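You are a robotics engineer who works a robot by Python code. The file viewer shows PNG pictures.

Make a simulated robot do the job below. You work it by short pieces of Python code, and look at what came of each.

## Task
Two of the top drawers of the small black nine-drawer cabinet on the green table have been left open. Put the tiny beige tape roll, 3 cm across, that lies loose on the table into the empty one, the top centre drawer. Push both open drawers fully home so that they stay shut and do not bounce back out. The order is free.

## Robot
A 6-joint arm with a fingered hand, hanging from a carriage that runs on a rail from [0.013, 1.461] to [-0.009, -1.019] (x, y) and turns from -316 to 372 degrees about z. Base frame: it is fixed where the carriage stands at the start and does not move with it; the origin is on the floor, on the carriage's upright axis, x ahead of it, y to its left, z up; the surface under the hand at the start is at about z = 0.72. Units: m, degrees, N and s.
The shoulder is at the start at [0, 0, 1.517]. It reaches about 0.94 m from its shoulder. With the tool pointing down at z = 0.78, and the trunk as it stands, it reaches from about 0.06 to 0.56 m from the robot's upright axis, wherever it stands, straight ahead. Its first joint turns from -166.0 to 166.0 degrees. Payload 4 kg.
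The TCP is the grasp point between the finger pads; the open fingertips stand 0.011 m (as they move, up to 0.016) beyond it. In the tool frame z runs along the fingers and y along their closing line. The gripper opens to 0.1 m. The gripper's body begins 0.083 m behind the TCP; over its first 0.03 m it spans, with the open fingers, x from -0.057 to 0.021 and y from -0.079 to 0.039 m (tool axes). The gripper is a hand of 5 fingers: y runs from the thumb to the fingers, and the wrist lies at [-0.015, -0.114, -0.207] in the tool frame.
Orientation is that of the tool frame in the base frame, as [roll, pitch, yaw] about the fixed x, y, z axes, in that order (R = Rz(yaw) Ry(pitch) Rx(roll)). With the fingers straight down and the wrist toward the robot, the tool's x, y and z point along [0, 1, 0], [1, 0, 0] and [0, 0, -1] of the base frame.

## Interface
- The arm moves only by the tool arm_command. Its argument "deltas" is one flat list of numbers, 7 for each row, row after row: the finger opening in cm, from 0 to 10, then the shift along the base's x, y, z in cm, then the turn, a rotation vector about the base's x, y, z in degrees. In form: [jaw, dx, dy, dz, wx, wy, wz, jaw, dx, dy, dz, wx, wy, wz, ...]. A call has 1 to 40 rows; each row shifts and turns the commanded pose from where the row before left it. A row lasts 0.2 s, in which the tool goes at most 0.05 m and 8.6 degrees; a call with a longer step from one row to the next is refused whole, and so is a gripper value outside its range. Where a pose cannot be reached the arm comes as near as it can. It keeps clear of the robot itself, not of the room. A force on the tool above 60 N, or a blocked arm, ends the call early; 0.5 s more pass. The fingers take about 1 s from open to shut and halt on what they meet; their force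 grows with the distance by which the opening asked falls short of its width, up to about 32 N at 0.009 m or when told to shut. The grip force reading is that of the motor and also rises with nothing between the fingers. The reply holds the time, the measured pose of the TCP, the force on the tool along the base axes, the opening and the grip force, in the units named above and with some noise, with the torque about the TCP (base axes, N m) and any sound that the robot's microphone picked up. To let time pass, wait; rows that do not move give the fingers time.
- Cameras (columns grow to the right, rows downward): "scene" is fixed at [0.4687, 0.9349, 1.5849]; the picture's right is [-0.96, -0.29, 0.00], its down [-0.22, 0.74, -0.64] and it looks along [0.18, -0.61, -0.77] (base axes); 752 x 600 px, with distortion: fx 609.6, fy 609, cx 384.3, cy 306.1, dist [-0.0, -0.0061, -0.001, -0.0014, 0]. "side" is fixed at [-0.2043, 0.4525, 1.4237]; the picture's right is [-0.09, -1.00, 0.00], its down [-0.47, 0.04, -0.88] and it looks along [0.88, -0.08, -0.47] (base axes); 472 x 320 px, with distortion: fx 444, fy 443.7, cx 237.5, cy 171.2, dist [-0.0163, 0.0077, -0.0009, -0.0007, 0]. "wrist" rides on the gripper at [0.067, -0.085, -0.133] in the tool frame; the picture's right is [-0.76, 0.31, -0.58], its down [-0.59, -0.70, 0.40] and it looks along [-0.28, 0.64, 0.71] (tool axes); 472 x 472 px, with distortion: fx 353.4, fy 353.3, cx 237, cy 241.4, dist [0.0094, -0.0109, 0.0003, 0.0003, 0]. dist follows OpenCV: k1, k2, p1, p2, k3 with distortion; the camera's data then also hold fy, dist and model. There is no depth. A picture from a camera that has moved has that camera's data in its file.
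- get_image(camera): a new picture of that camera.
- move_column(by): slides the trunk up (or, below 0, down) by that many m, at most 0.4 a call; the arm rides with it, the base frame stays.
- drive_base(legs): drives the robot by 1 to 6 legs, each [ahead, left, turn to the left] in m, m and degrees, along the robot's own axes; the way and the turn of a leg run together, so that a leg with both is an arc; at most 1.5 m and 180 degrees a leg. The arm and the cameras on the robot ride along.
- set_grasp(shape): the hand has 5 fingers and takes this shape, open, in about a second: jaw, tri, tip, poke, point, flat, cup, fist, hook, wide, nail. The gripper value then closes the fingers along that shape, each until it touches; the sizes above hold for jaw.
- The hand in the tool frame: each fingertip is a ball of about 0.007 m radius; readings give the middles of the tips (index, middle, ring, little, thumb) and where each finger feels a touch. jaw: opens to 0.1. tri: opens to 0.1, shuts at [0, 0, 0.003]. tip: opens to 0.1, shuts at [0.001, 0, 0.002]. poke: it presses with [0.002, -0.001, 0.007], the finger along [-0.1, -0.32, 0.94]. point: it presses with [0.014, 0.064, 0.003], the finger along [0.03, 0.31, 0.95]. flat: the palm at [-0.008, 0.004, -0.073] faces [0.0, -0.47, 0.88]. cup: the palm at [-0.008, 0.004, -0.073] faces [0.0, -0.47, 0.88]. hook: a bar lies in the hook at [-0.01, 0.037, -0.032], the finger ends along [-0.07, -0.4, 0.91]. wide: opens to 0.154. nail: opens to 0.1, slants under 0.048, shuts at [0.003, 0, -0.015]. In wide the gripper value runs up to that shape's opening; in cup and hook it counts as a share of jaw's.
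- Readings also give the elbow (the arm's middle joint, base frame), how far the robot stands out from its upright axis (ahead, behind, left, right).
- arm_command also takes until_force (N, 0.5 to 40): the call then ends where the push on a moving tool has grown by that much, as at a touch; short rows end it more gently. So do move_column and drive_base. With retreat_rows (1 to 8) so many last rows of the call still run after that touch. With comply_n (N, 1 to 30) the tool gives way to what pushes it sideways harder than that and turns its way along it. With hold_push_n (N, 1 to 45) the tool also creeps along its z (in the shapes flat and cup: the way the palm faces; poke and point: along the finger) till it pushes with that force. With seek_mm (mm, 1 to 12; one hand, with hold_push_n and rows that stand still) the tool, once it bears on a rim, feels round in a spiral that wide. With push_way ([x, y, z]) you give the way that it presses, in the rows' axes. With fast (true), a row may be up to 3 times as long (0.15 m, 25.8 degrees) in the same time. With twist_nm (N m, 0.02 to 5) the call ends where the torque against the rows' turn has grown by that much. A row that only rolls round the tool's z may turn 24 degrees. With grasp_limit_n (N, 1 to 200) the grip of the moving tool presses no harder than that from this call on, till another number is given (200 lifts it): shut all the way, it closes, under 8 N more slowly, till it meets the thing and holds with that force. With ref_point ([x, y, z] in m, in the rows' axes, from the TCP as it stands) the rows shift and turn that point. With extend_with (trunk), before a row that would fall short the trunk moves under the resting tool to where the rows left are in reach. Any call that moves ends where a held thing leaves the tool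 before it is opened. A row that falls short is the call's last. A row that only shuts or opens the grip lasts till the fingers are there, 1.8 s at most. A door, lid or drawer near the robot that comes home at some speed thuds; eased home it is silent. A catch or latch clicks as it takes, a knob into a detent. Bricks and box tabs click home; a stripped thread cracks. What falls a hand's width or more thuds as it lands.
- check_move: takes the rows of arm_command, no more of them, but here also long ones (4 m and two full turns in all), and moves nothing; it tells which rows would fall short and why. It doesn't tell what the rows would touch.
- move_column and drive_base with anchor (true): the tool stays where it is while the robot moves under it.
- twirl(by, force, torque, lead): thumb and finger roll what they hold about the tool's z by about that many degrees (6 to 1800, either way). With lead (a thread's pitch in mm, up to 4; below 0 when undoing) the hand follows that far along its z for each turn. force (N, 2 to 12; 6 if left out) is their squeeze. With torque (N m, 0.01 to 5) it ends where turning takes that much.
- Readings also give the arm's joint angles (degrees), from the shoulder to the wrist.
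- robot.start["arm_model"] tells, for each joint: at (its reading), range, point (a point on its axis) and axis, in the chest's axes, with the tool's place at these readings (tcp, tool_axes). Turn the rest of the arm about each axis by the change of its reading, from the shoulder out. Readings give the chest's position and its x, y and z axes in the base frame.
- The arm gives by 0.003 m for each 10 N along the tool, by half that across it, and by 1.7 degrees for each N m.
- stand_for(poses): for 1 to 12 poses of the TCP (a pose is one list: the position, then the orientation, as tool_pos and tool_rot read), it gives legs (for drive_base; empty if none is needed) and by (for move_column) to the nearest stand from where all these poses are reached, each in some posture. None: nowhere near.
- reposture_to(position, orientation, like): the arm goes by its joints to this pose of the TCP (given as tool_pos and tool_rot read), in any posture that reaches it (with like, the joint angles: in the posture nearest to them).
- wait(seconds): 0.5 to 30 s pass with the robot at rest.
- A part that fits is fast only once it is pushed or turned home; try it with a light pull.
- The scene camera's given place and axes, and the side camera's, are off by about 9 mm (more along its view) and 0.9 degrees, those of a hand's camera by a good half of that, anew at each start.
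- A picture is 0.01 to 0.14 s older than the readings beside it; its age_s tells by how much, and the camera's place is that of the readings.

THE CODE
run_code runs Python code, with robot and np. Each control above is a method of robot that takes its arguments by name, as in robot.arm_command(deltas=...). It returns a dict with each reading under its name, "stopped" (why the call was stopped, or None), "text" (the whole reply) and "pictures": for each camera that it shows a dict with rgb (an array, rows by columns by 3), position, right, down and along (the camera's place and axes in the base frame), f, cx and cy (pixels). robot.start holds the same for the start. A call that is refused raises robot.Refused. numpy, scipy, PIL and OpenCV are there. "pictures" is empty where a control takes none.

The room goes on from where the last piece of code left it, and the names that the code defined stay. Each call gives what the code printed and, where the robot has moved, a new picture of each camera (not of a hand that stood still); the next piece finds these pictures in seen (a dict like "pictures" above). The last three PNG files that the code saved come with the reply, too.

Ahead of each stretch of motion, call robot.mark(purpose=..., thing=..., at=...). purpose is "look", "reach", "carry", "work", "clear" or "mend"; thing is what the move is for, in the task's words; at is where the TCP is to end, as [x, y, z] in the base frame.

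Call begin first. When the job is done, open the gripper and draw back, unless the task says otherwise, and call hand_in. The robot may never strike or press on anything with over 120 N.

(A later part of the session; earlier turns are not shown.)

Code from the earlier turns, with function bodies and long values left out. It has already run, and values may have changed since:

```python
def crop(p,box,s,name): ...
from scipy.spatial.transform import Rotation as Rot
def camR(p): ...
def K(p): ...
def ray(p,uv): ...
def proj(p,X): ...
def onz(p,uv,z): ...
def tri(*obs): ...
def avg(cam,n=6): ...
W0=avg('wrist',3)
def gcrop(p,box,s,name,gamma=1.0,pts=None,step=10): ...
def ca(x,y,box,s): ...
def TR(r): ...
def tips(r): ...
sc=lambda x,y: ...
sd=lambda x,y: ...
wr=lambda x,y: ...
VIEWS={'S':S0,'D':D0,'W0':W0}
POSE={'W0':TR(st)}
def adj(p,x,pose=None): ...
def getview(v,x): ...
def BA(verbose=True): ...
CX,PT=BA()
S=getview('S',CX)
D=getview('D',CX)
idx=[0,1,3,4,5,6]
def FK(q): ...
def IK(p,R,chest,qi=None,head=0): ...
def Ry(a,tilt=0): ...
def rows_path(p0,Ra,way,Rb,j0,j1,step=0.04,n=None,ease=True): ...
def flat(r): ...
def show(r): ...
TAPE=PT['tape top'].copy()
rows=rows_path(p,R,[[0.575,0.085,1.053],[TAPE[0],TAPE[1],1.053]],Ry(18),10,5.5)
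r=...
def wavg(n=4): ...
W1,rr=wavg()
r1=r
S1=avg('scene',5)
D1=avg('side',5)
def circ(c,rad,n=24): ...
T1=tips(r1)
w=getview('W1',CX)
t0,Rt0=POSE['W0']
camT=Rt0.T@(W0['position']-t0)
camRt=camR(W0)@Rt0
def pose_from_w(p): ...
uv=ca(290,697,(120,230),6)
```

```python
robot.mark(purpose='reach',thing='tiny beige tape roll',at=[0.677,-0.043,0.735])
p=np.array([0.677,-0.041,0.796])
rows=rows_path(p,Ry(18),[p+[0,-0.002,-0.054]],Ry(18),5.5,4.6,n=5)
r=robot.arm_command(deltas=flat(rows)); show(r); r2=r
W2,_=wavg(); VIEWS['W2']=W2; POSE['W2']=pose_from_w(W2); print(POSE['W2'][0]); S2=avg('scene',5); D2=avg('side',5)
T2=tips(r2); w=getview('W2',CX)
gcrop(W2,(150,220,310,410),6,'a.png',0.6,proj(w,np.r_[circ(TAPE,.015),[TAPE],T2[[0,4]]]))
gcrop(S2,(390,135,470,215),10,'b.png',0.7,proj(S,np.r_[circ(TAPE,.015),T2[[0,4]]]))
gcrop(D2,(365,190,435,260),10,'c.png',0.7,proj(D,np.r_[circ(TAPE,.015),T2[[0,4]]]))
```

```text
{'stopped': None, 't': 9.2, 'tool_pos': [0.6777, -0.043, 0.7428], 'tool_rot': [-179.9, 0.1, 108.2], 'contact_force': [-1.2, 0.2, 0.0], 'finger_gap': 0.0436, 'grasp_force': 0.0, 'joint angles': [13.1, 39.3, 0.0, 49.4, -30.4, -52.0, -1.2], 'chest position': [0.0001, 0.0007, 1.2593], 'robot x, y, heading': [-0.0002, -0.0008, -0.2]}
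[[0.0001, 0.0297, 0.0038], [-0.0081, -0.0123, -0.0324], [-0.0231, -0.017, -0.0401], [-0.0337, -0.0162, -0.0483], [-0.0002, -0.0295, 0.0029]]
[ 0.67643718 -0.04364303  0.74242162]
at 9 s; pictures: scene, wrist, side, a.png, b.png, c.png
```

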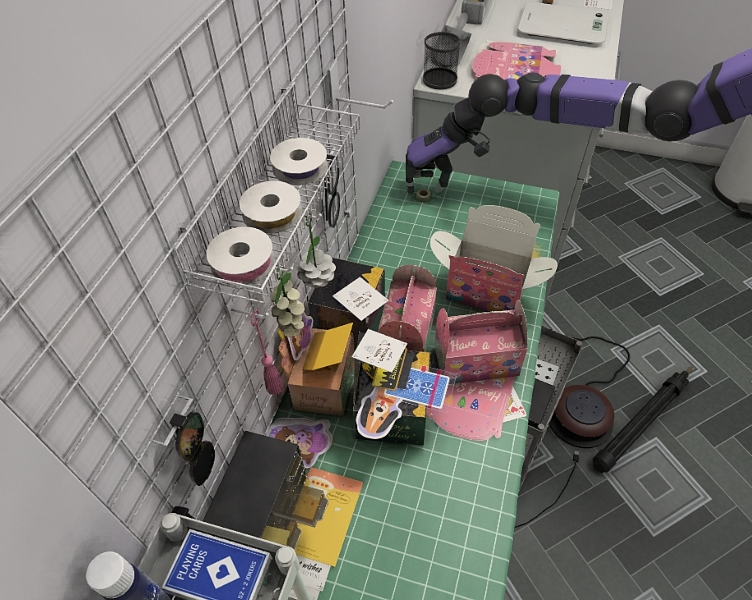

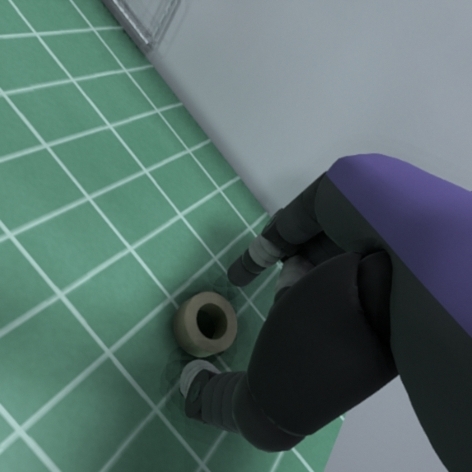

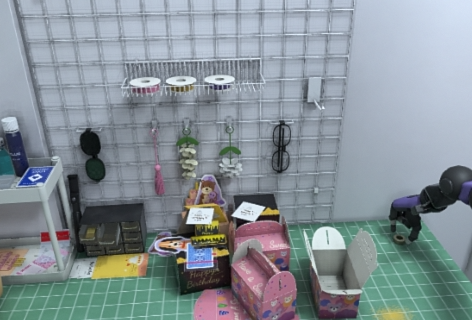

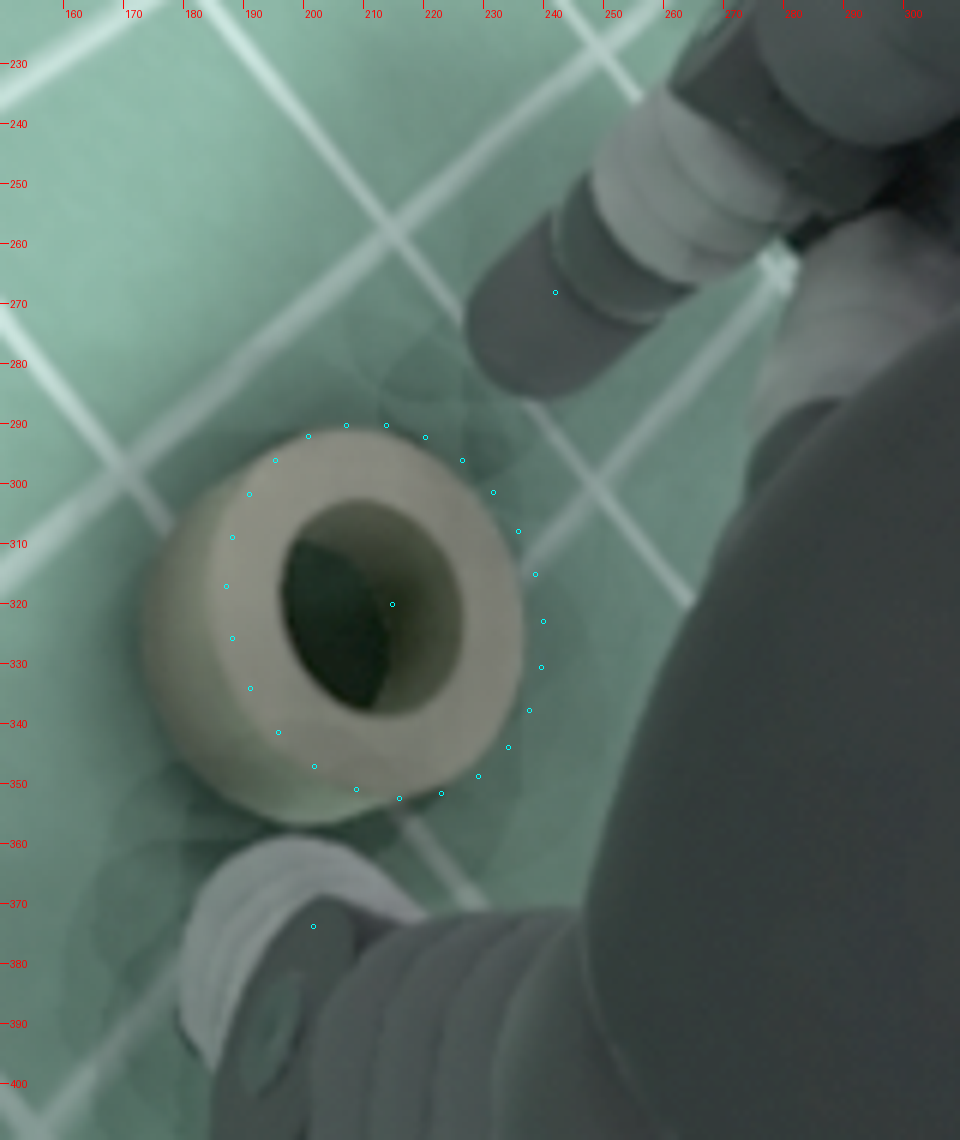

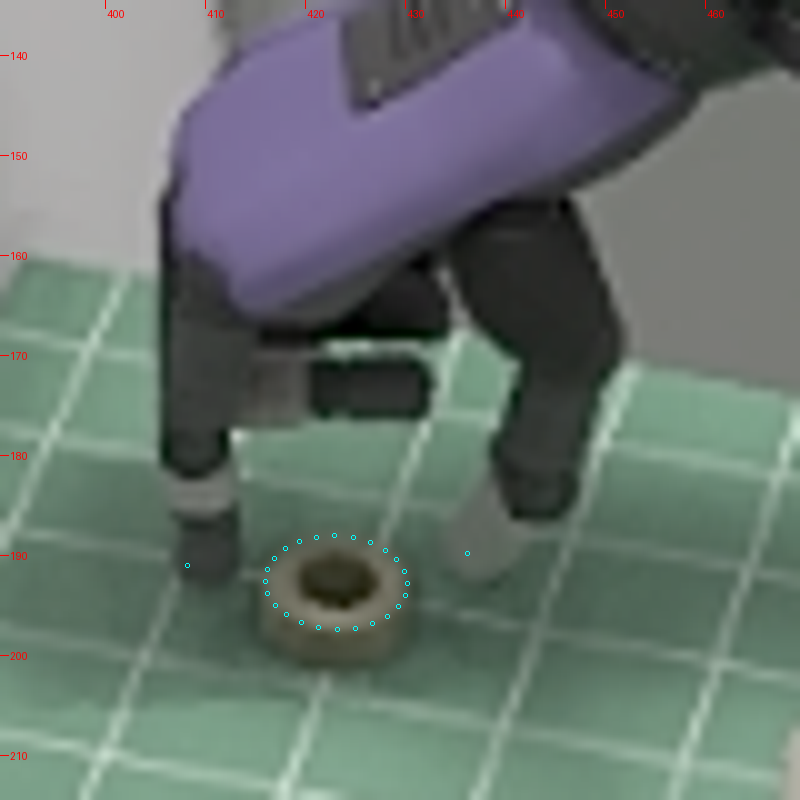

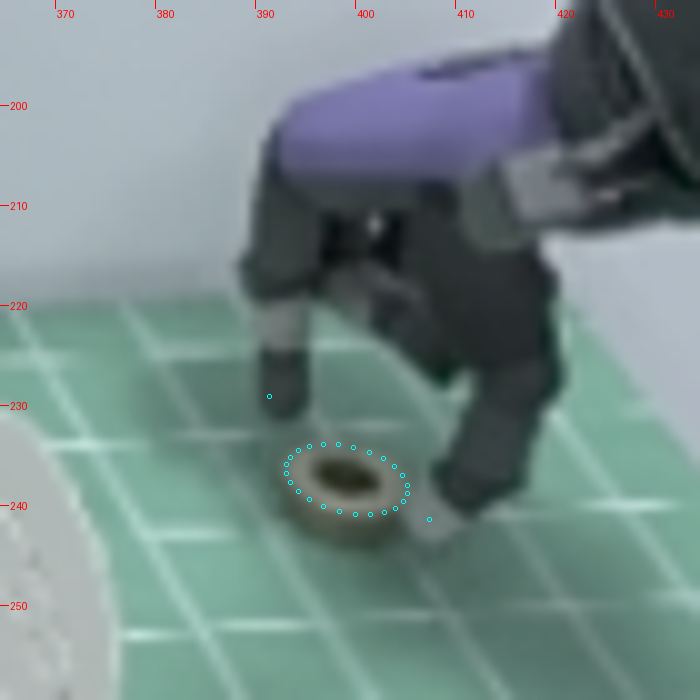

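```python
I=tri((S,ca(207,552,(390,135),10)),(D,ca(284,394,(365,190),10)));print(I,T2[0])
Th=tri((S,ca(480,548,(390,135),10)),(D,ca(436,517,(365,190),10)));print(Th,T2[4])
t,R=POSE['W2']
print('tape in tool by wrist',R.T@(onz(w,ca(370,608,(150,220),6),.734)-t))
tw=tri((getview('W1',CX),ca(290,697,(120,230),6)),(w,ca(370,608,(150,220),6)));print(tw,R.T@(tw[0]-t))
print('index in tool by wrist',R.T@(onz(w,ca(540,325,(150,220),6),I[0][2])-t))
print('fixed: tape-mid in tool',R.T@(TAPE-(I[0]+Th[0])/2), R.T@(TAPE-I[0]))
```

```text
(array([ 0.70212667, -0.03544872,  0.74217958]), [0.0002, 0.0002]) [ 0.70587869 -0.03363713  0.738948  ]
(array([ 0.64710718, -0.05235722,  0.74243772]), [0.0002, 0.0002]) [ 0.64973508 -0.05241016  0.73995185]
tape in tool by wrist [ 0.00285304 -0.00196222  0.00842605]
(array([ 0.67739668, -0.0436004 ,  0.72807611]), [0.0006, 0.0006]) [-0.00025759  0.00095986  0.01434324]
index in tool by wrist [0.00205458 0.0246145  0.00018139]
fixed: tape-mid in tool [0.00080497 0.00125033 0.00833768] [ 0.00138046 -0.02752366  0.00827909]
at 9 s; pictures: none, as the robot has not moved
```

```python
robot.mark(purpose='reach',thing='tiny beige tape roll',at=[0.677,-0.042,0.732])
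r=robot.arm_command(deltas=[4.6,0,0.05,-0.5,0,0,0, 4.6,0,0.03,-0.35,0,0,0, 4.6,0,0,-0.2,0,0,0],until_force=3); show(r)
if r['stopped'] is None:
    r=robot.arm_command(deltas=[0,0,0,0,0,0,0],grasp_limit_n=6); print(r['text'])
r3=r
W3,_=wavg(); S3=avg('scene',5); D3=avg('side',5)
gcrop(W3,(150,220,310,410),6,'a.png',0.6)
gcrop(S3,(390,135,470,215),10,'b.png',0.7)
gcrop(D3,(365,190,435,260),10,'c.png',0.7)
```

```text
{'stopped': None, 't': 10.1, 'tool_pos': [0.6771, -0.0417, 0.7316], 'tool_rot': [-179.9, 0.0, 108.2], 'contact_force': [-0.2, -0.8, 1.0], 'finger_gap': 0.0439, 'grasp_force': 0.1, 'joint angles': [12.8, 39.4, 0.0, 47.1, -28.8, -50.1, -2.9], 'chest position': [0.0001, 0.0007, 1.2594], 'robot x, y, heading': [-0.0002, -0.0008, -0.2]}
[[0.0001, 0.0297, 0.0038], [-0.0081, -0.0123, -0.0324], [-0.0231, -0.017, -0.0401], [-0.0337, -0.0162, -0.0483], [0.0009, -0.0311, 0.0033]]
t: 11.8
tool_pos: [0.6767, -0.0417, 0.7314]
tool_rot: [-179.8, 0.1, 108.2]
contact_force: [0.3, -0.1, 1.8]
mean force: [-0.87, -0.47, 2.02]
wrist_torque: [0.02, 0.07, -0.02]
finger_gap: 0.0283
grasp_force: 6.2
shape: tip
fingertips: [[-0.0003, 0.0182, 0.0035], [-0.0079, -0.0145, -0.0382], [-0.023, -0.0177, -0.0452], [-0.0321, -0.0171, -0.0533], [-0.0001, -0.0223, 0.0026]]
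touch: [[0.0009, 0.0126, 0.0028], -, -, -, [-0.0001, -0.0177, 0.0053]]
joint angles: [12.8, 39.4, 0.0, 47.2, -28.8, -50.2, -2.8]
elbow: [0.2559, -0.0577, 0.9966]
joints allow a turn about the tool's z of: [70.0, -20.0]
trunk travel left (down, up): [-0.209, 0.391]
robot x, y, heading: [-0.0002, -0.0008, -0.2]
stands out: [0.723, 0.094, 0.094, 0.16]
chest position: [0.0001, 0.0007, 1.2593]
chest axes: [[1.0, 0.0, 0.0], [0.0, 1.0, 0.0], [0.0, 0.0, 1.0]]
at 12 s; pictures: scene, wrist, side, a.png, b.png, c.png
```

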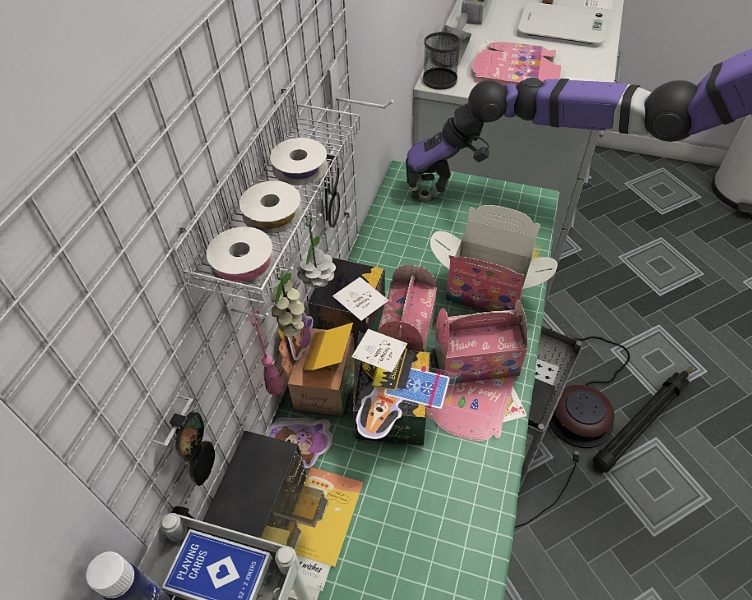

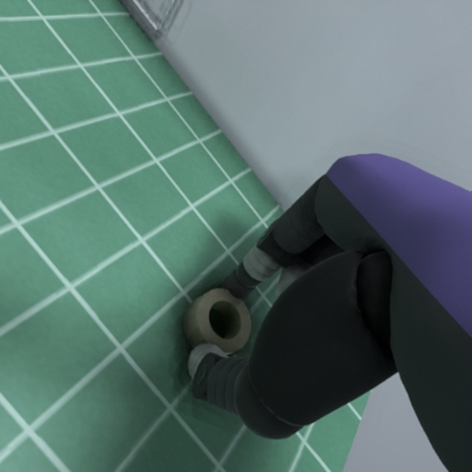

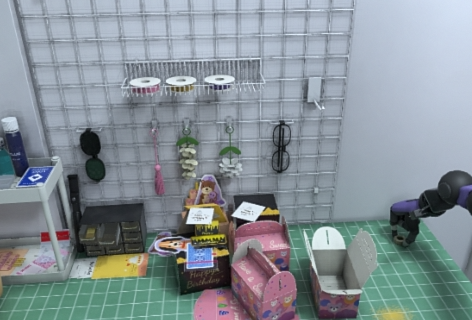

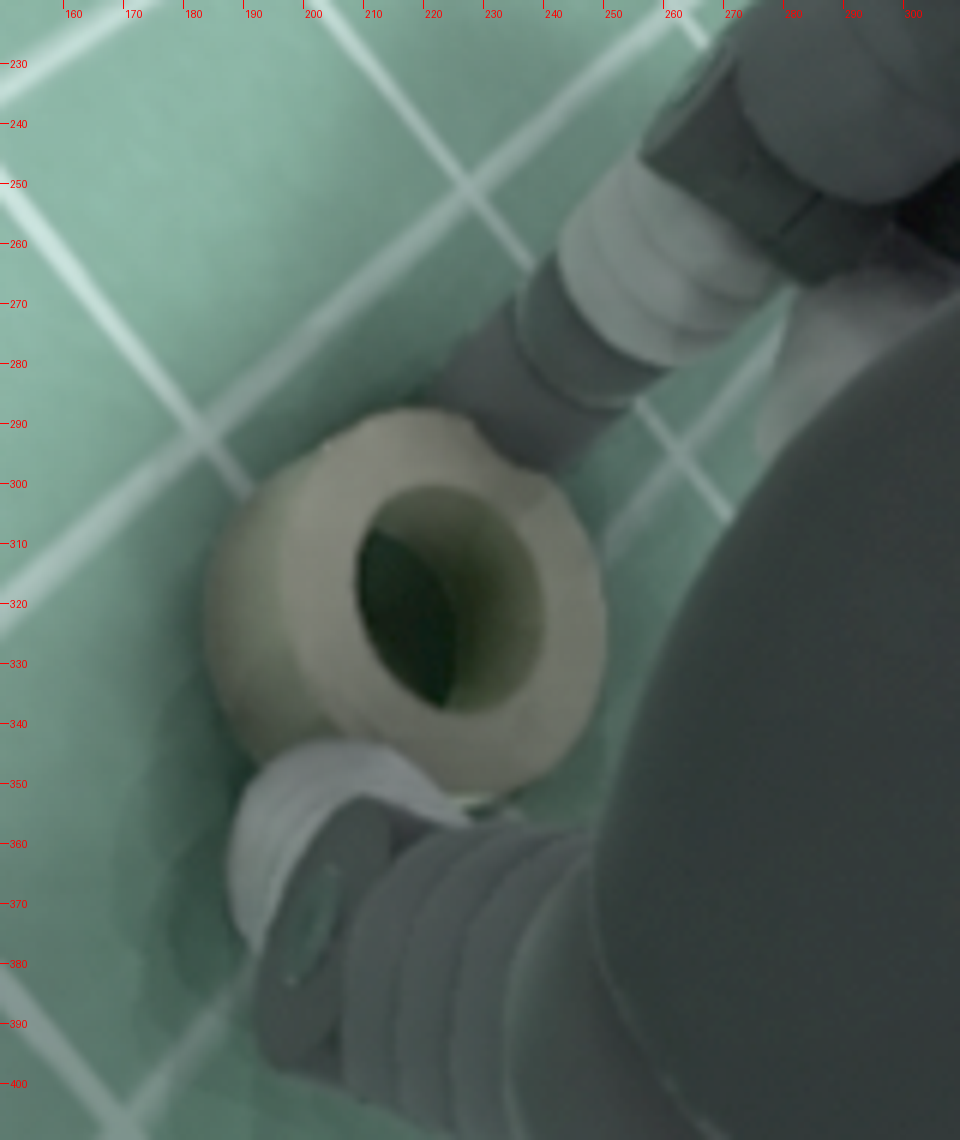

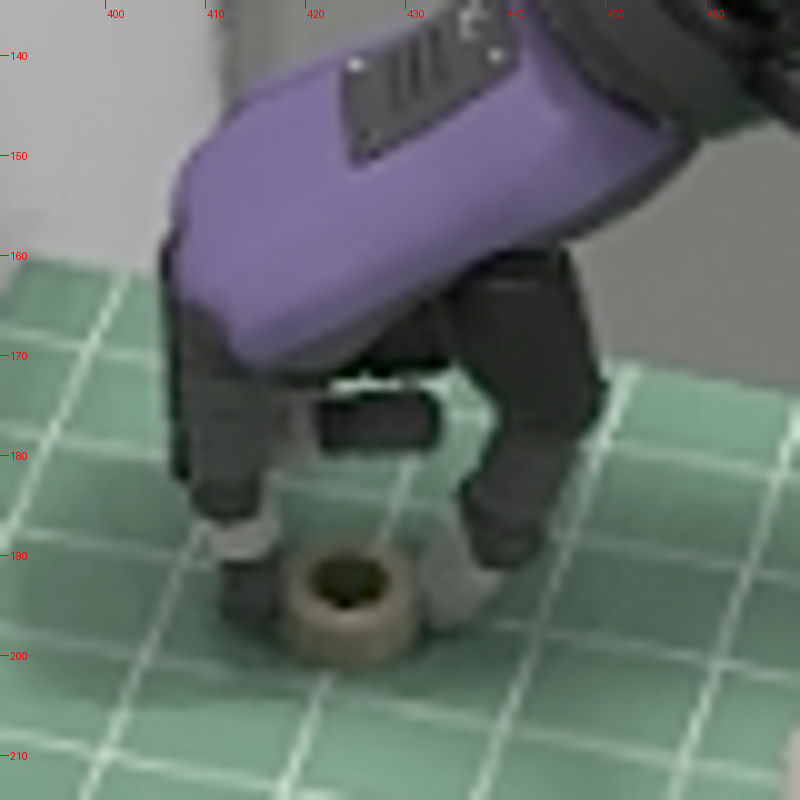

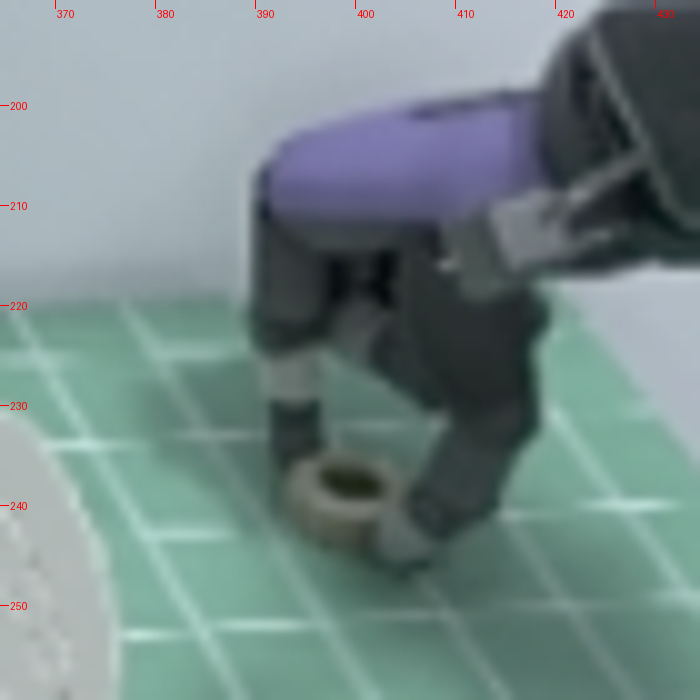

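```python
def trace(rows,p,R,chest,q):
    p=np.array(p,float)
    for row in rows:
        p=p+row[1:4]/100; R=Rot.from_rotvec(np.radians(row[4:])).as_matrix()@R
        q,e,pts=IK(p,R,chest,q); print(p.round(3),q.round(0),round(e,2),'elbow',pts[2].round(2),'j4',pts[3].round(2))
    return p,R,q
qn=np.array(r3['joint angles'])[idx]
pG=np.array([0.677,-0.042,0.7315])
rowsL=rows_path(pG,Ry(18),[[0.675,-0.042,0.80],[0.65,-0.025,0.89],[0.60,0.05,0.94],[0.59,0.13,0.945]],Ry(18),0,0)
p,R,q=trace(rowsL,pG,Ry(18),np.array([0,0,1.259]),qn)
cy=0.38
print()
p=p+[0,cy,0]
rowsA=rows_path(p,R,[[0.62,0.61,0.935],[0.655,0.672,0.895],[0.665,0.681,0.86]],Ry(30),0,0)
p,R,q=trace(rowsA,p,R,np.array([0,cy,1.259]),q)
print(IK([0.666,0.681,0.815],Ry(30),np.array([0,cy,1.259]),q)[:2])
for a in [0,10,20]:
  for tl in [0,15]:
    for tip in ([0.61,0.681,0.801],[0.68,0.681,0.801],[0.68,0.727,0.801]):
        Rr=Ry(a,tl); print(a,tl,tip,[np.round(v,1) for v in IK(np.array(tip)-Rr@[0.014,0.064,-0.003],Rr,np.array([0,cy,1.259]),q)[:2]])
print(robot.check_move(deltas=flat(rowsL))['text'])
```

```text
[ 0.677 -0.042  0.74 ] [ 13.  39.  49. -30. -52.  -1.] 0.0 elbow [ 0.26 -0.06  0.99] j4 [ 0.5  -0.11  0.95]
[ 0.677 -0.042  0.762] [ 13.  39.  54. -33. -55.   2.] 0.0 elbow [ 0.25 -0.06  0.99] j4 [ 0.5  -0.12  0.97]
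[ 0.675 -0.042  0.796] [ 14.  39.  59. -39. -60.   9.] 0.0 elbow [ 0.26 -0.06  1.  ] j4 [ 0.5  -0.13  0.99]
[ 0.67  -0.039  0.834] [ 15.  40.  64. -49. -64.  19.] 0.0 elbow [ 0.26 -0.07  1.  ] j4 [ 0.5  -0.13  1.03]
[ 0.658 -0.031  0.872] [ 15.  42.  70. -62. -68.  33.] 0.0 elbow [ 0.27 -0.07  1.01] j4 [ 0.5  -0.14  1.07]
[ 0.644 -0.02   0.899] [ 15.  44.  74. -76. -70.  48.] 0.0 elbow [ 0.27 -0.07  1.02] j4 [ 0.5  -0.14  1.1 ]
[0.623 0.005 0.922] [ 13.  42.  81. -84. -72.  59.] 1.2 elbow [ 0.27 -0.06  1.01] j4 [ 0.49 -0.12  1.11]
[0.604 0.038 0.938] [ 10.  39.  89. -84. -74.  63.] 2.75 elbow [ 0.26 -0.04  0.99] j4 [ 0.47 -0.08  1.12]
[0.596 0.072 0.942] [  6.  37.  92. -84. -77.  66.] 3.03 elbow [ 0.25 -0.03  0.99] j4 [ 0.47 -0.05  1.12]
[0.591 0.103 0.944] [  2.  37.  93. -84. -79.  69.] 2.93 elbow [ 0.26 -0.01  0.99] j4 [ 0.47 -0.02  1.12]
[0.59  0.123 0.945] [ -0.  38.  92. -84. -80.  71.] 2.72 elbow [0.26 0.   0.99] j4 [0.47 0.   1.12]
[0.59  0.13  0.945] [ -1.  38.  92. -84. -81.  71.] 2.62 elbow [0.26 0.   0.99] j4 [0.47 0.01 1.12]

[0.593 0.523 0.945] [ -2.  39.  90. -84. -81.  71.] 2.31 elbow [0.26 0.39 1.  ] j4 [0.48 0.4  1.13]
[0.601 0.554 0.943] [ -5.  43.  85. -84. -81.  72.] 1.33 elbow [0.28 0.41 1.01] j4 [0.5  0.43 1.13]
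[0.611 0.588 0.939] [ -8.  46.  79. -82. -81.  70.] 0.0 elbow [0.29 0.42 1.03] j4 [0.51 0.45 1.14]
[0.624 0.619 0.933] [-12.  44.  78. -59. -81.  48.] 0.0 elbow [0.28 0.44 1.02] j4 [0.51 0.49 1.12]
[0.641 0.651 0.917] [-17.  43.  74. -29. -79.  22.] 0.0 elbow [0.27 0.46 1.01] j4 [0.5  0.53 1.09]
[0.655 0.672 0.894] [-20.  45.  66. -18. -73.  10.] 0.0 elbow [0.27 0.48 1.02] j4 [0.5  0.56 1.07]
[0.663 0.68  0.87 ] [-20.  46.  60. -15. -68.   7.] 0.0 elbow [0.27 0.48 1.03] j4 [0.51 0.57 1.06]
[0.665 0.681 0.86 ] [-20.  46.  57. -15. -66.   6.] 0.0 elbow [0.28 0.48 1.03] j4 [0.51 0.57 1.05]
(array([-20.48941205,  45.35970791,  50.67508494, -11.11735617,
       -58.92973693,   1.93213625]), np.float64(2.7238892952184673e-14))
0 0 [0.61, 0.681, 0.801] [array([-39.9,  30.4,  76.5,  61.4, -63.9, -25. ]), np.float64(0.0)]
0 0 [0.68, 0.681, 0.801] [array([-33.8,  38.3,  61.3,  42.9, -60.5, -10.9]), np.float64(0.0)]
0 0 [0.68, 0.727, 0.801] [array([-37.4,  43.3,  51.8,  42.1, -57. ,  -5.7]), np.float64(0.0)]
0 15 [0.61, 0.681, 0.801] [array([-42.6,  20.8,  81.3,  50.6, -46.4, -11.9]), np.float64(0.0)]
0 15 [0.68, 0.681, 0.801] [array([-36.3,  29.5,  66.9,  39.6, -43. ,  -5.2]), np.float64(0.0)]
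0 15 [0.68, 0.727, 0.801] [array([-40.3,  34.9,  57.5,  41.6, -39.8,  -2.1]), np.float64(0.0)]
10 0 [0.61, 0.681, 0.801] [array([-35. ,  26.1,  82.6,  44.4, -68.7, -21.9]), np.float64(0.0)]
10 0 [0.68, 0.681, 0.801] [array([-28.9,  34.7,  67.3,  26.5, -64.1,  -8.8]), np.float64(0.0)]
10 0 [0.68, 0.727, 0.801] [array([-33.1,  39.2,  59.3,  28.8, -60.7,  -6.8]), np.float64(0.0)]
10 15 [0.61, 0.681, 0.801] [array([-35.9,  16.3,  87.5,  32.4, -50. ,  -9.3]), np.float64(0.0)]
10 15 [0.68, 0.681, 0.801] [array([-30.1,  25.6,  73. ,  22.9, -46. ,  -4.3]), np.float64(0.0)]
10 15 [0.68, 0.727, 0.801] [array([-34.8,  30.1,  65.8,  27. , -43.3,  -3.4]), np.float64(0.0)]
20 0 [0.61, 0.681, 0.801] [array([-27.4,  23.1,  86.3,  14.7, -72.1,  -8. ]), np.float64(0.0)]
20 0 [0.68, 0.681, 0.801] [array([-22.7,  33.5,  69.1,   3.9, -65.6,  -1.4]), np.float64(0.0)]
20 0 [0.68, 0.727, 0.801] [array([-27.7,  37.3,  62.5,  10.1, -62.7,  -2.8]), np.float64(0.0)]
20 15 [0.61, 0.681, 0.801] [array([-27.3,  14.2,  90. ,   9.4, -52. ,  -2.9]), np.float64(0.0)]
20 15 [0.68, 0.681, 0.801] [array([-22.8,  24.5,  74.7,   3.3, -47.1,  -0.7]), np.float64(0.0)]
20 15 [0.68, 0.727, 0.801] [array([-28.2,  28. ,  69. ,   9.2, -45. ,  -1.4]), np.float64(0.0)]
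would fall short: row 7, 8, 9 (row 7: joint 4 at its end (1 is at the shoulder); short by 0.02 m and 0.0 degrees; another posture of the arm reaches the last pose; with extend_with the robot looks for a place from which the rows are in reach)
fingertips at the last pose, as now bent (base frame): [[0.607, 0.135, 0.942], [0.579, 0.118, 0.983], [0.58, 0.103, 0.99], [0.584, 0.094, 0.999], [0.569, 0.123, 0.942]]
at 12 s; pictures: scene, wrist, side
```

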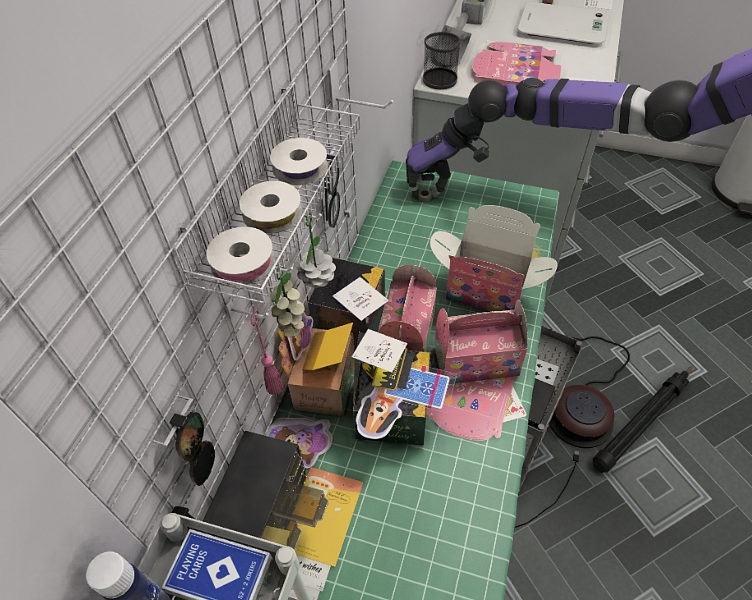

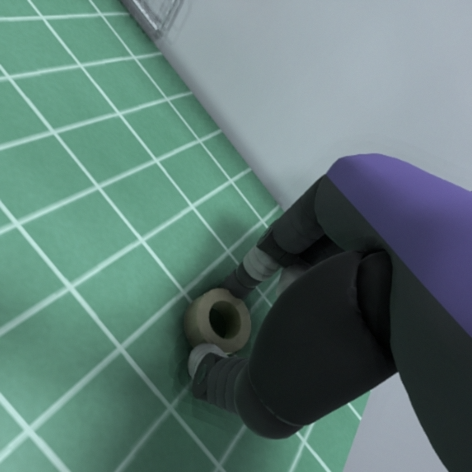

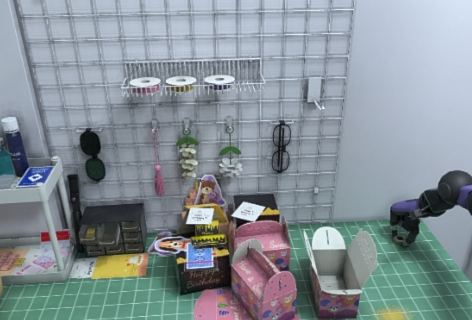

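```python
rowsL=rows_path(pG,Ry(18),[[0.675,-0.042,0.79],[0.655,-0.025,0.875],[0.62,0.02,0.925],[0.60,0.06,0.94]],Ry(6),0,0)
p,R,q=trace(rowsL,pG,Ry(18),np.array([0,0,1.259]),qn)
p=p+[0,cy,0]
rowsA=rows_path(p,R,[[0.612,0.56,0.935],[0.642,0.645,0.91],[0.662,0.678,0.865]],Ry(30),0,0)
print();p,R,q=trace(rowsA,p,R,np.array([0,cy,1.259]),q)
c=robot.check_move(deltas=flat(rowsL))['text'];print(c)
if c.startswith('every row'):
    robot.mark(purpose='carry',thing='tiny beige tape roll',at=[0.665,0.681,0.82])
    r=robot.arm_command(deltas=flat(rowsL)); print(r['text'])
```

```text
[ 0.677 -0.042  0.744] [ 13.  39.  51. -30. -52.  -1.] 0.0 elbow [ 0.25 -0.06  0.99] j4 [ 0.5  -0.11  0.95]
[ 0.676 -0.042  0.773] [ 13.  38.  57. -33. -57.   5.] 0.0 elbow [ 0.25 -0.06  0.99] j4 [ 0.5  -0.11  0.97]
[ 0.673 -0.041  0.812] [ 13.  38.  64. -39. -63.  13.] 0.0 elbow [ 0.25 -0.06  0.99] j4 [ 0.5  -0.12  1.01]
[ 0.663 -0.033  0.851] [ 13.  38.  71. -48. -69.  24.] 0.0 elbow [ 0.25 -0.06  0.99] j4 [ 0.49 -0.12  1.04]
[ 0.651 -0.021  0.883] [ 13.  40.  77. -60. -73.  39.] 0.0 elbow [ 0.26 -0.06  1.  ] j4 [ 0.49 -0.12  1.07]
[0.633 0.001 0.911] [ 12.  42.  81. -79. -77.  62.] 0.0 elbow [ 0.27 -0.06  1.01] j4 [ 0.49 -0.1   1.11]
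[0.615 0.029 0.93 ] [  9.  40.  87. -84. -81.  71.] 1.28 elbow [ 0.26 -0.04  1.  ] j4 [ 0.48 -0.07  1.12]
[0.604 0.052 0.938] [  6.  38.  91. -84. -83.  75.] 2.0 elbow [ 0.26 -0.03  0.99] j4 [ 0.47 -0.05  1.12]
[0.6  0.06 0.94] [  5.  38.  93. -84. -84.  76.] 2.18 elbow [ 0.26 -0.02  0.99] j4 [ 0.47 -0.04  1.12]

[0.6   0.453 0.94 ] [  3.  38.  92. -84. -84.  76.] 2.09 elbow [0.26 0.36 0.99] j4 [0.47 0.35 1.12]
[0.602 0.483 0.939] [  0.  39.  90. -84. -85.  76.] 1.75 elbow [0.26 0.38 1.  ] j4 [0.48 0.38 1.13]
[0.606 0.522 0.938] [ -3.  42.  86. -84. -84.  76.] 1.02 elbow [0.27 0.39 1.01] j4 [0.49 0.41 1.13]
[0.612 0.56  0.935] [ -6.  45.  81. -84. -84.  76.] 0.01 elbow [0.29 0.41 1.02] j4 [0.51 0.43 1.14]
[0.622 0.598 0.928] [-11.  42.  81. -57. -83.  49.] 0.0 elbow [0.27 0.43 1.01] j4 [0.5  0.47 1.11]
[0.637 0.634 0.916] [-16.  41.  77. -27. -81.  21.] 0.0 elbow [0.26 0.46 1.  ] j4 [0.49 0.52 1.09]
[0.65  0.66  0.896] [-19.  43.  69. -19. -75.  12.] 0.0 elbow [0.27 0.47 1.01] j4 [0.5  0.55 1.07]
[0.659 0.674 0.873] [-20.  45.  62. -17. -69.   8.] 0.0 elbow [0.27 0.48 1.02] j4 [0.51 0.56 1.06]
[0.662 0.678 0.865] [-20.  45.  59. -16. -67.   7.] 0.0 elbow [0.27 0.48 1.02] j4 [0.51 0.56 1.05]
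would fall short: row 7, 8 (row 7: joint 4 at its end (1 is at the shoulder); short by 0.027 m and 1.0 degrees; another posture of the arm reaches the last pose; with extend_with the robot looks for a place from which the rows are in reach)
fingertips at the last pose, as now bent (base frame): [[0.618, 0.062, 0.937], [0.587, 0.05, 0.978], [0.584, 0.035, 0.985], [0.586, 0.026, 0.994], [0.578, 0.058, 0.937]]
at 12 s; pictures: scene, wrist, side
```

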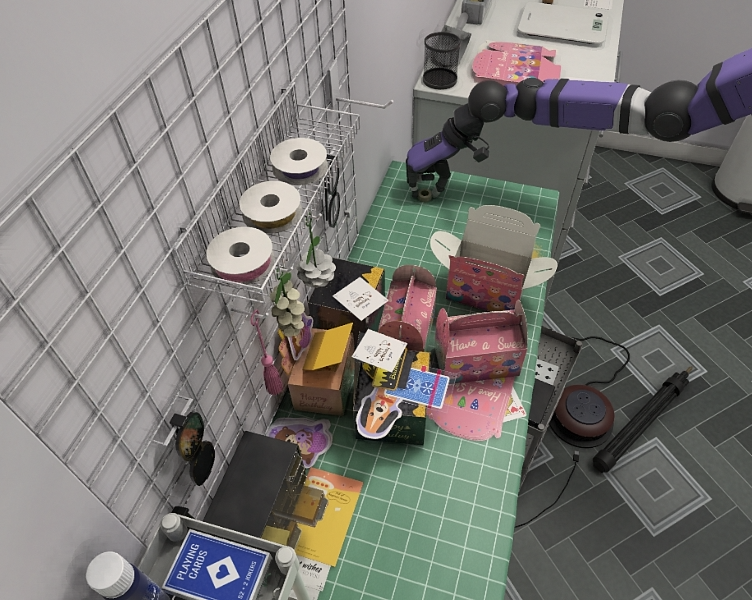

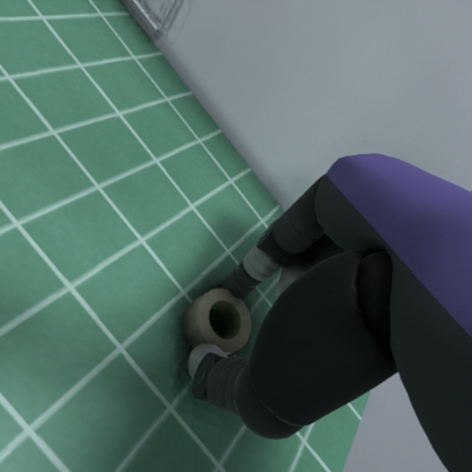

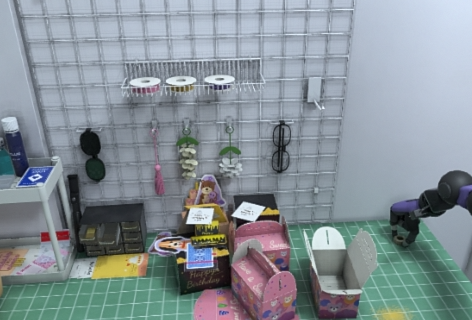

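```python
rowsL=rows_path(pG,Ry(18),[[0.676,-0.042,0.79],[0.66,-0.028,0.875],[0.63,0.015,0.93],[0.61,0.06,0.945]],Ry(12,20),0,0)
# keep the first row a pure lift
rowsL[1,4:]+=rowsL[0,4:]/2; rowsL[2,4:]+=rowsL[0,4:]/2; rowsL[0,4:]=0
p,R,q=trace(rowsL,pG,Ry(18),np.array([0,0,1.259]),qn)
pL,RL=p.copy(),R.copy()
p=p+[0,cy,0]
rowsA=rows_path(p,R,[[0.618,0.56,0.938],[0.644,0.645,0.91],[0.662,0.678,0.865]],Ry(30),0,0)
print();p,R,q=trace(rowsA,p,R,np.array([0,cy,1.259]),q)
c=robot.check_move(deltas=flat(rowsL))['text'];print(c)
if c.startswith('every row'):
    robot.mark(purpose='carry',thing='tiny beige tape roll',at=[0.665,0.681,0.82])
    r=robot.arm_command(deltas=flat(rowsL)); print(r['text'])
```

```text
[ 0.677 -0.042  0.744] [ 13.  39.  50. -30. -52.  -1.] 0.0 elbow [ 0.26 -0.06  0.99] j4 [ 0.5  -0.11  0.95]
[ 0.676 -0.042  0.774] [ 14.  37.  58. -35. -55.   4.] 0.0 elbow [ 0.25 -0.06  0.98] j4 [ 0.49 -0.12  0.97]
[ 0.674 -0.041  0.813] [ 15.  35.  68. -40. -57.  12.] 0.0 elbow [ 0.24 -0.06  0.98] j4 [ 0.48 -0.13  0.99]
[ 0.666 -0.034  0.852] [ 15.  34.  76. -47. -60.  20.] 0.0 elbow [ 0.23 -0.06  0.97] j4 [ 0.47 -0.13  1.02]
[ 0.656 -0.023  0.887] [ 15.  32.  85. -52. -62.  28.] 0.0 elbow [ 0.22 -0.06  0.97] j4 [ 0.45 -0.12  1.04]
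[ 0.64  -0.001  0.918] [ 14.  30.  93. -57. -65.  36.] 0.0 elbow [ 0.21 -0.05  0.96] j4 [ 0.44 -0.11  1.07]
[0.624 0.028 0.936] [ 11.  27. 101. -56. -67.  39.] 0.0 elbow [ 0.2  -0.04  0.95] j4 [ 0.41 -0.08  1.07]
[0.613 0.051 0.944] [  8.  24. 106. -50. -68.  36.] 0.0 elbow [ 0.18 -0.03  0.94] j4 [ 0.4  -0.05  1.07]
[0.61  0.06  0.945] [  6.  23. 107. -46. -69.  34.] 0.0 elbow [ 0.18 -0.02  0.93] j4 [ 0.39 -0.04  1.07]

[0.61  0.453 0.945] [  5.  24. 107. -46. -70.  34.] 0.0 elbow [0.18 0.36 0.93] j4 [0.4  0.35 1.07]
[0.611 0.483 0.944] [  1.  26. 105. -46. -72.  35.] 0.0 elbow [0.19 0.38 0.94] j4 [0.41 0.37 1.07]
[0.614 0.522 0.942] [ -3.  28. 101. -45. -75.  34.] 0.0 elbow [0.21 0.39 0.95] j4 [0.42 0.4  1.08]
[0.618 0.56  0.938] [ -8.  31.  97. -42. -77.  32.] 0.0 elbow [0.22 0.41 0.96] j4 [0.44 0.44 1.08]
[0.626 0.598 0.93 ] [-12.  34.  90. -33. -77.  24.] 0.0 elbow [0.23 0.43 0.97] j4 [0.46 0.48 1.08]
[0.639 0.634 0.917] [-16.  38.  82. -23. -76.  16.] 0.0 elbow [0.25 0.45 0.99] j4 [0.47 0.52 1.08]
[0.651 0.66  0.895] [-19.  42.  71. -19. -73.  11.] 0.0 elbow [0.26 0.47 1.01] j4 [0.49 0.54 1.07]
[0.659 0.674 0.873] [-19.  44.  63. -17. -69.   8.] 0.0 elbow [0.27 0.48 1.02] j4 [0.51 0.56 1.06]
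[0.662 0.678 0.865] [-20.  45.  59. -16. -67.   7.] 0.0 elbow [0.27 0.48 1.02] j4 [0.51 0.56 1.05]
every row is in reach
fingertips at the last pose, as now bent (base frame): [[0.627, 0.064, 0.948], [0.586, 0.047, 0.976], [0.583, 0.031, 0.981], [0.583, 0.022, 0.99], [0.591, 0.056, 0.934]]
t: 14.1
tool_pos: [0.6071, 0.0597, 0.944]
tool_rot: [160.0, 0.2, 102.0]
contact_force: [-0.4, 0.6, -0.2]
wrist_torque: [-0.02, 0.0, -0.04]
finger_gap: 0.0279
grasp_force: 5.8
shape: tip
fingertips: [[-0.0003, 0.0182, 0.0035], [-0.0084, -0.0155, -0.0488], [-0.023, -0.0194, -0.0552], [-0.0322, -0.017, -0.0621], [-0.0001, -0.0223, 0.0026]]
touch: [[0.0012, 0.0134, 0.0028], -, -, -, [-0.0008, -0.0165, 0.0033]]
joint angles: [6.3, 22.5, 0.0, 107.9, -45.9, -68.6, 33.5]
elbow: [0.1752, -0.0198, 0.9281]
joints allow a turn about the tool's z of: [0.0, -30.0]
trunk travel left (down, up): [-0.209, 0.391]
robot x, y, heading: [-0.0002, -0.0008, -0.2]
stands out: [0.633, 0.094, 0.112, 0.098]
chest position: [-0.0, 0.0007, 1.2593]
chest axes: [[1.0, 0.0, -0.0001], [0.0, 1.0, 0.0], [0.0001, 0.0, 1.0]]
at 14 s; pictures: scene, wrist, side
```

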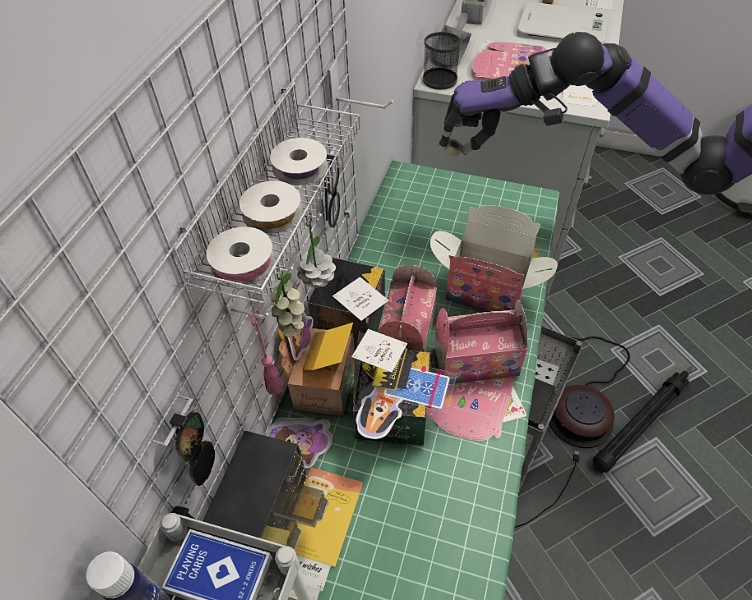

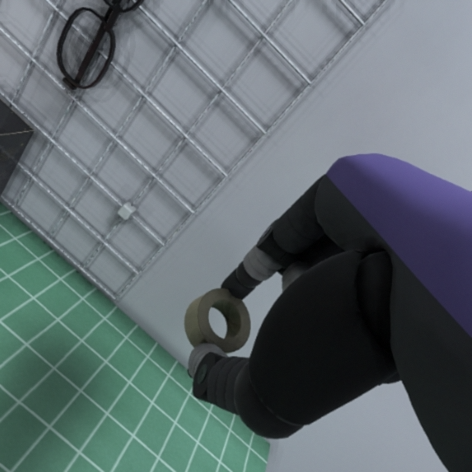

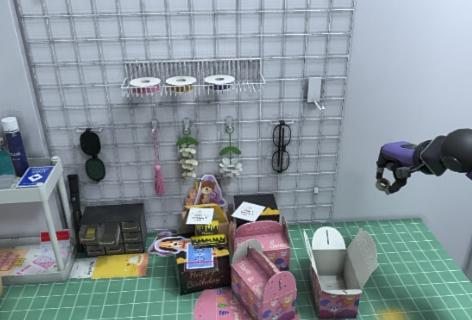

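```python
robot.mark(purpose='carry',thing='tiny beige tape roll',at=[0.662,0.678,0.865])
r=robot.drive_base(legs=[[0,0.37,0]]); print(r['text']); r4=r
W4,_=wavg(); VIEWS['W4']=W4; POSE['W4']=pose_from_w(W4)
```

```text
t: 16.7
tool_pos: [0.6106, 0.4294, 0.9441]
tool_rot: [159.9, 0.0, 102.4]
contact_force: [0.0, 0.1, -0.5]
wrist_torque: [0.01, 0.01, -0.01]
finger_gap: 0.0279
grasp_force: 5.8
shape: tip
fingertips: [[-0.0003, 0.0182, 0.0035], [-0.0084, -0.0155, -0.0488], [-0.023, -0.0194, -0.0552], [-0.0322, -0.017, -0.0621], [-0.0001, -0.0223, 0.0026]]
touch: [[0.0007, 0.0139, 0.0025], -, -, -, [-0.0008, -0.0157, 0.0029]]
joint angles: [6.3, 22.5, 0.0, 107.9, -46.0, -68.5, 33.6]
elbow: [0.1805, 0.3501, 0.9328]
trunk travel left (down, up): [-0.212, 0.388]
robot x, y, heading: [0.0032, 0.367, 0.3]
stands out: [0.634, 0.094, 0.111, 0.099]
chest position: [0.0034, 0.3667, 1.2586]
chest axes: [[1.0, 0.0044, -0.0001], [-0.0044, 1.0, 0.0001], [0.0001, -0.0001, 1.0]]
at 17 s; pictures: scene, wrist, side
```

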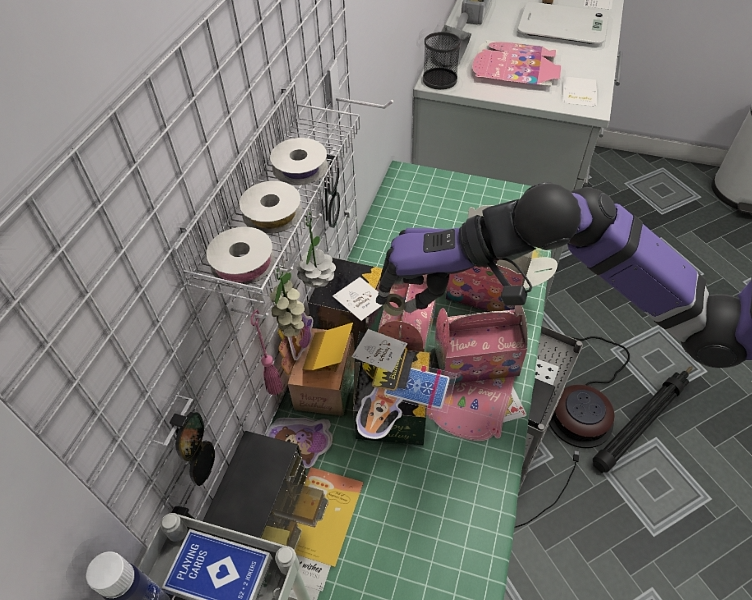

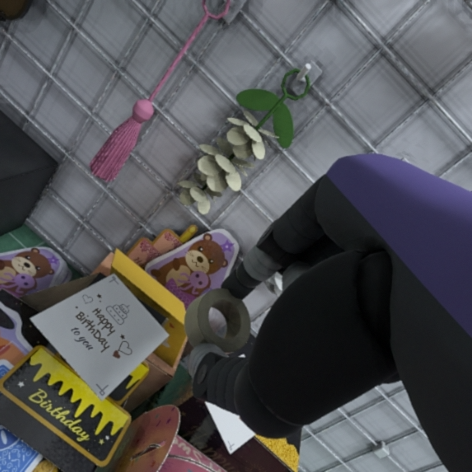

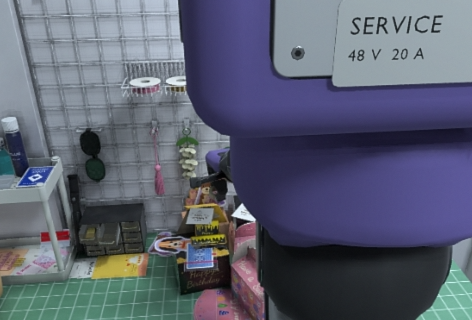

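```python
def wcam(t,R):
    p=dict(W0); p['position']=np.array(t)+R@camT; M=camRt@R.T; p['right'],p['down'],p['along']=M
    return adj(p,CX[12:18],(t,R))
op=np.array([[0.638,0.659,0.813],[0.638,0.703,0.813],[0.693,0.703,0.813],[0.693,0.659,0.813]])
for t in ([0.662,0.678,0.865],[0.66,0.665,0.865],[0.66,0.66,0.87]):
    print(t,proj(wcam(t,Ry(30)),op).round(0).tolist())
p,R=TR(r4)
pA=np.array([0.661,0.666,0.865])
rowsA=rows_path(p,R,[[0.618,0.545,0.938],[0.642,0.63,0.912],pA],Ry(30),0,0)
c=robot.check_move(deltas=flat(rowsA))['text'];print(c)
if c.startswith('every row'):
    r=robot.arm_command(deltas=flat(rowsA)); print(r['text']); r5=r
    W5,_=wavg(6); VIEWS['W5']=W5; POSE['W5']=pose_from_w(W5); S5=avg('scene',5); D5=avg('side',5)
    print(POSE['W5'][0])
    gcrop(W5,(0,170,280,430),4,'a.png',0.55,proj(getview('W5',CX),op))
```

```text
[0.662, 0.678, 0.865] [[158.0, 395.0], [118.0, 320.0], [194.0, 279.0], [228.0, 341.0]]
[0.66, 0.665, 0.865] [[149.0, 370.0], [110.0, 296.0], [186.0, 261.0], [220.0, 321.0]]
[0.66, 0.66, 0.87] [[141.0, 363.0], [102.0, 291.0], [179.0, 257.0], [212.0, 316.0]]
every row is in reach
fingertips at the last pose, as now bent (base frame): [[0.677, 0.675, 0.862], [0.652, 0.652, 0.914], [0.656, 0.637, 0.92], [0.663, 0.63, 0.927], [0.642, 0.655, 0.862]]
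t: 19.7
tool_pos: [0.6631, 0.6652, 0.866]
tool_rot: [179.8, 0.3, 120.0]
contact_force: [-1.1, 0.4, -0.2]
wrist_torque: [0.02, 0.01, 0.02]
finger_gap: 0.0279
grasp_force: 6.1
shape: tip
fingertips: [[-0.0003, 0.0182, 0.0035], [-0.0084, -0.0155, -0.0488], [-0.023, -0.0194, -0.0552], [-0.0322, -0.017, -0.0621], [-0.0001, -0.0223, 0.0026]]
touch: [[0.0014, 0.0141, 0.0031], -, -, -, [-0.0015, -0.0159, 0.0029]]
joint angles: [-19.8, 44.6, 0.0, 61.1, -15.7, -68.1, 6.4]
elbow: [0.2763, 0.4639, 1.0208]
joints allow a turn about the tool's z of: [0.0, -30.0]
trunk travel left (down, up): [-0.212, 0.388]
robot x, y, heading: [0.0032, 0.3679, 0.3]
stands out: [0.711, 0.097, 0.334, 0.094]
chest position: [0.0035, 0.3671, 1.2586]
chest axes: [[1.0, 0.0044, 0.0], [-0.0044, 1.0, -0.0001], [0.0, 0.0001, 1.0]]
[0.66173012 0.66477966 0.86605297]
at 20 s; pictures: scene, wrist, side, a.png
```

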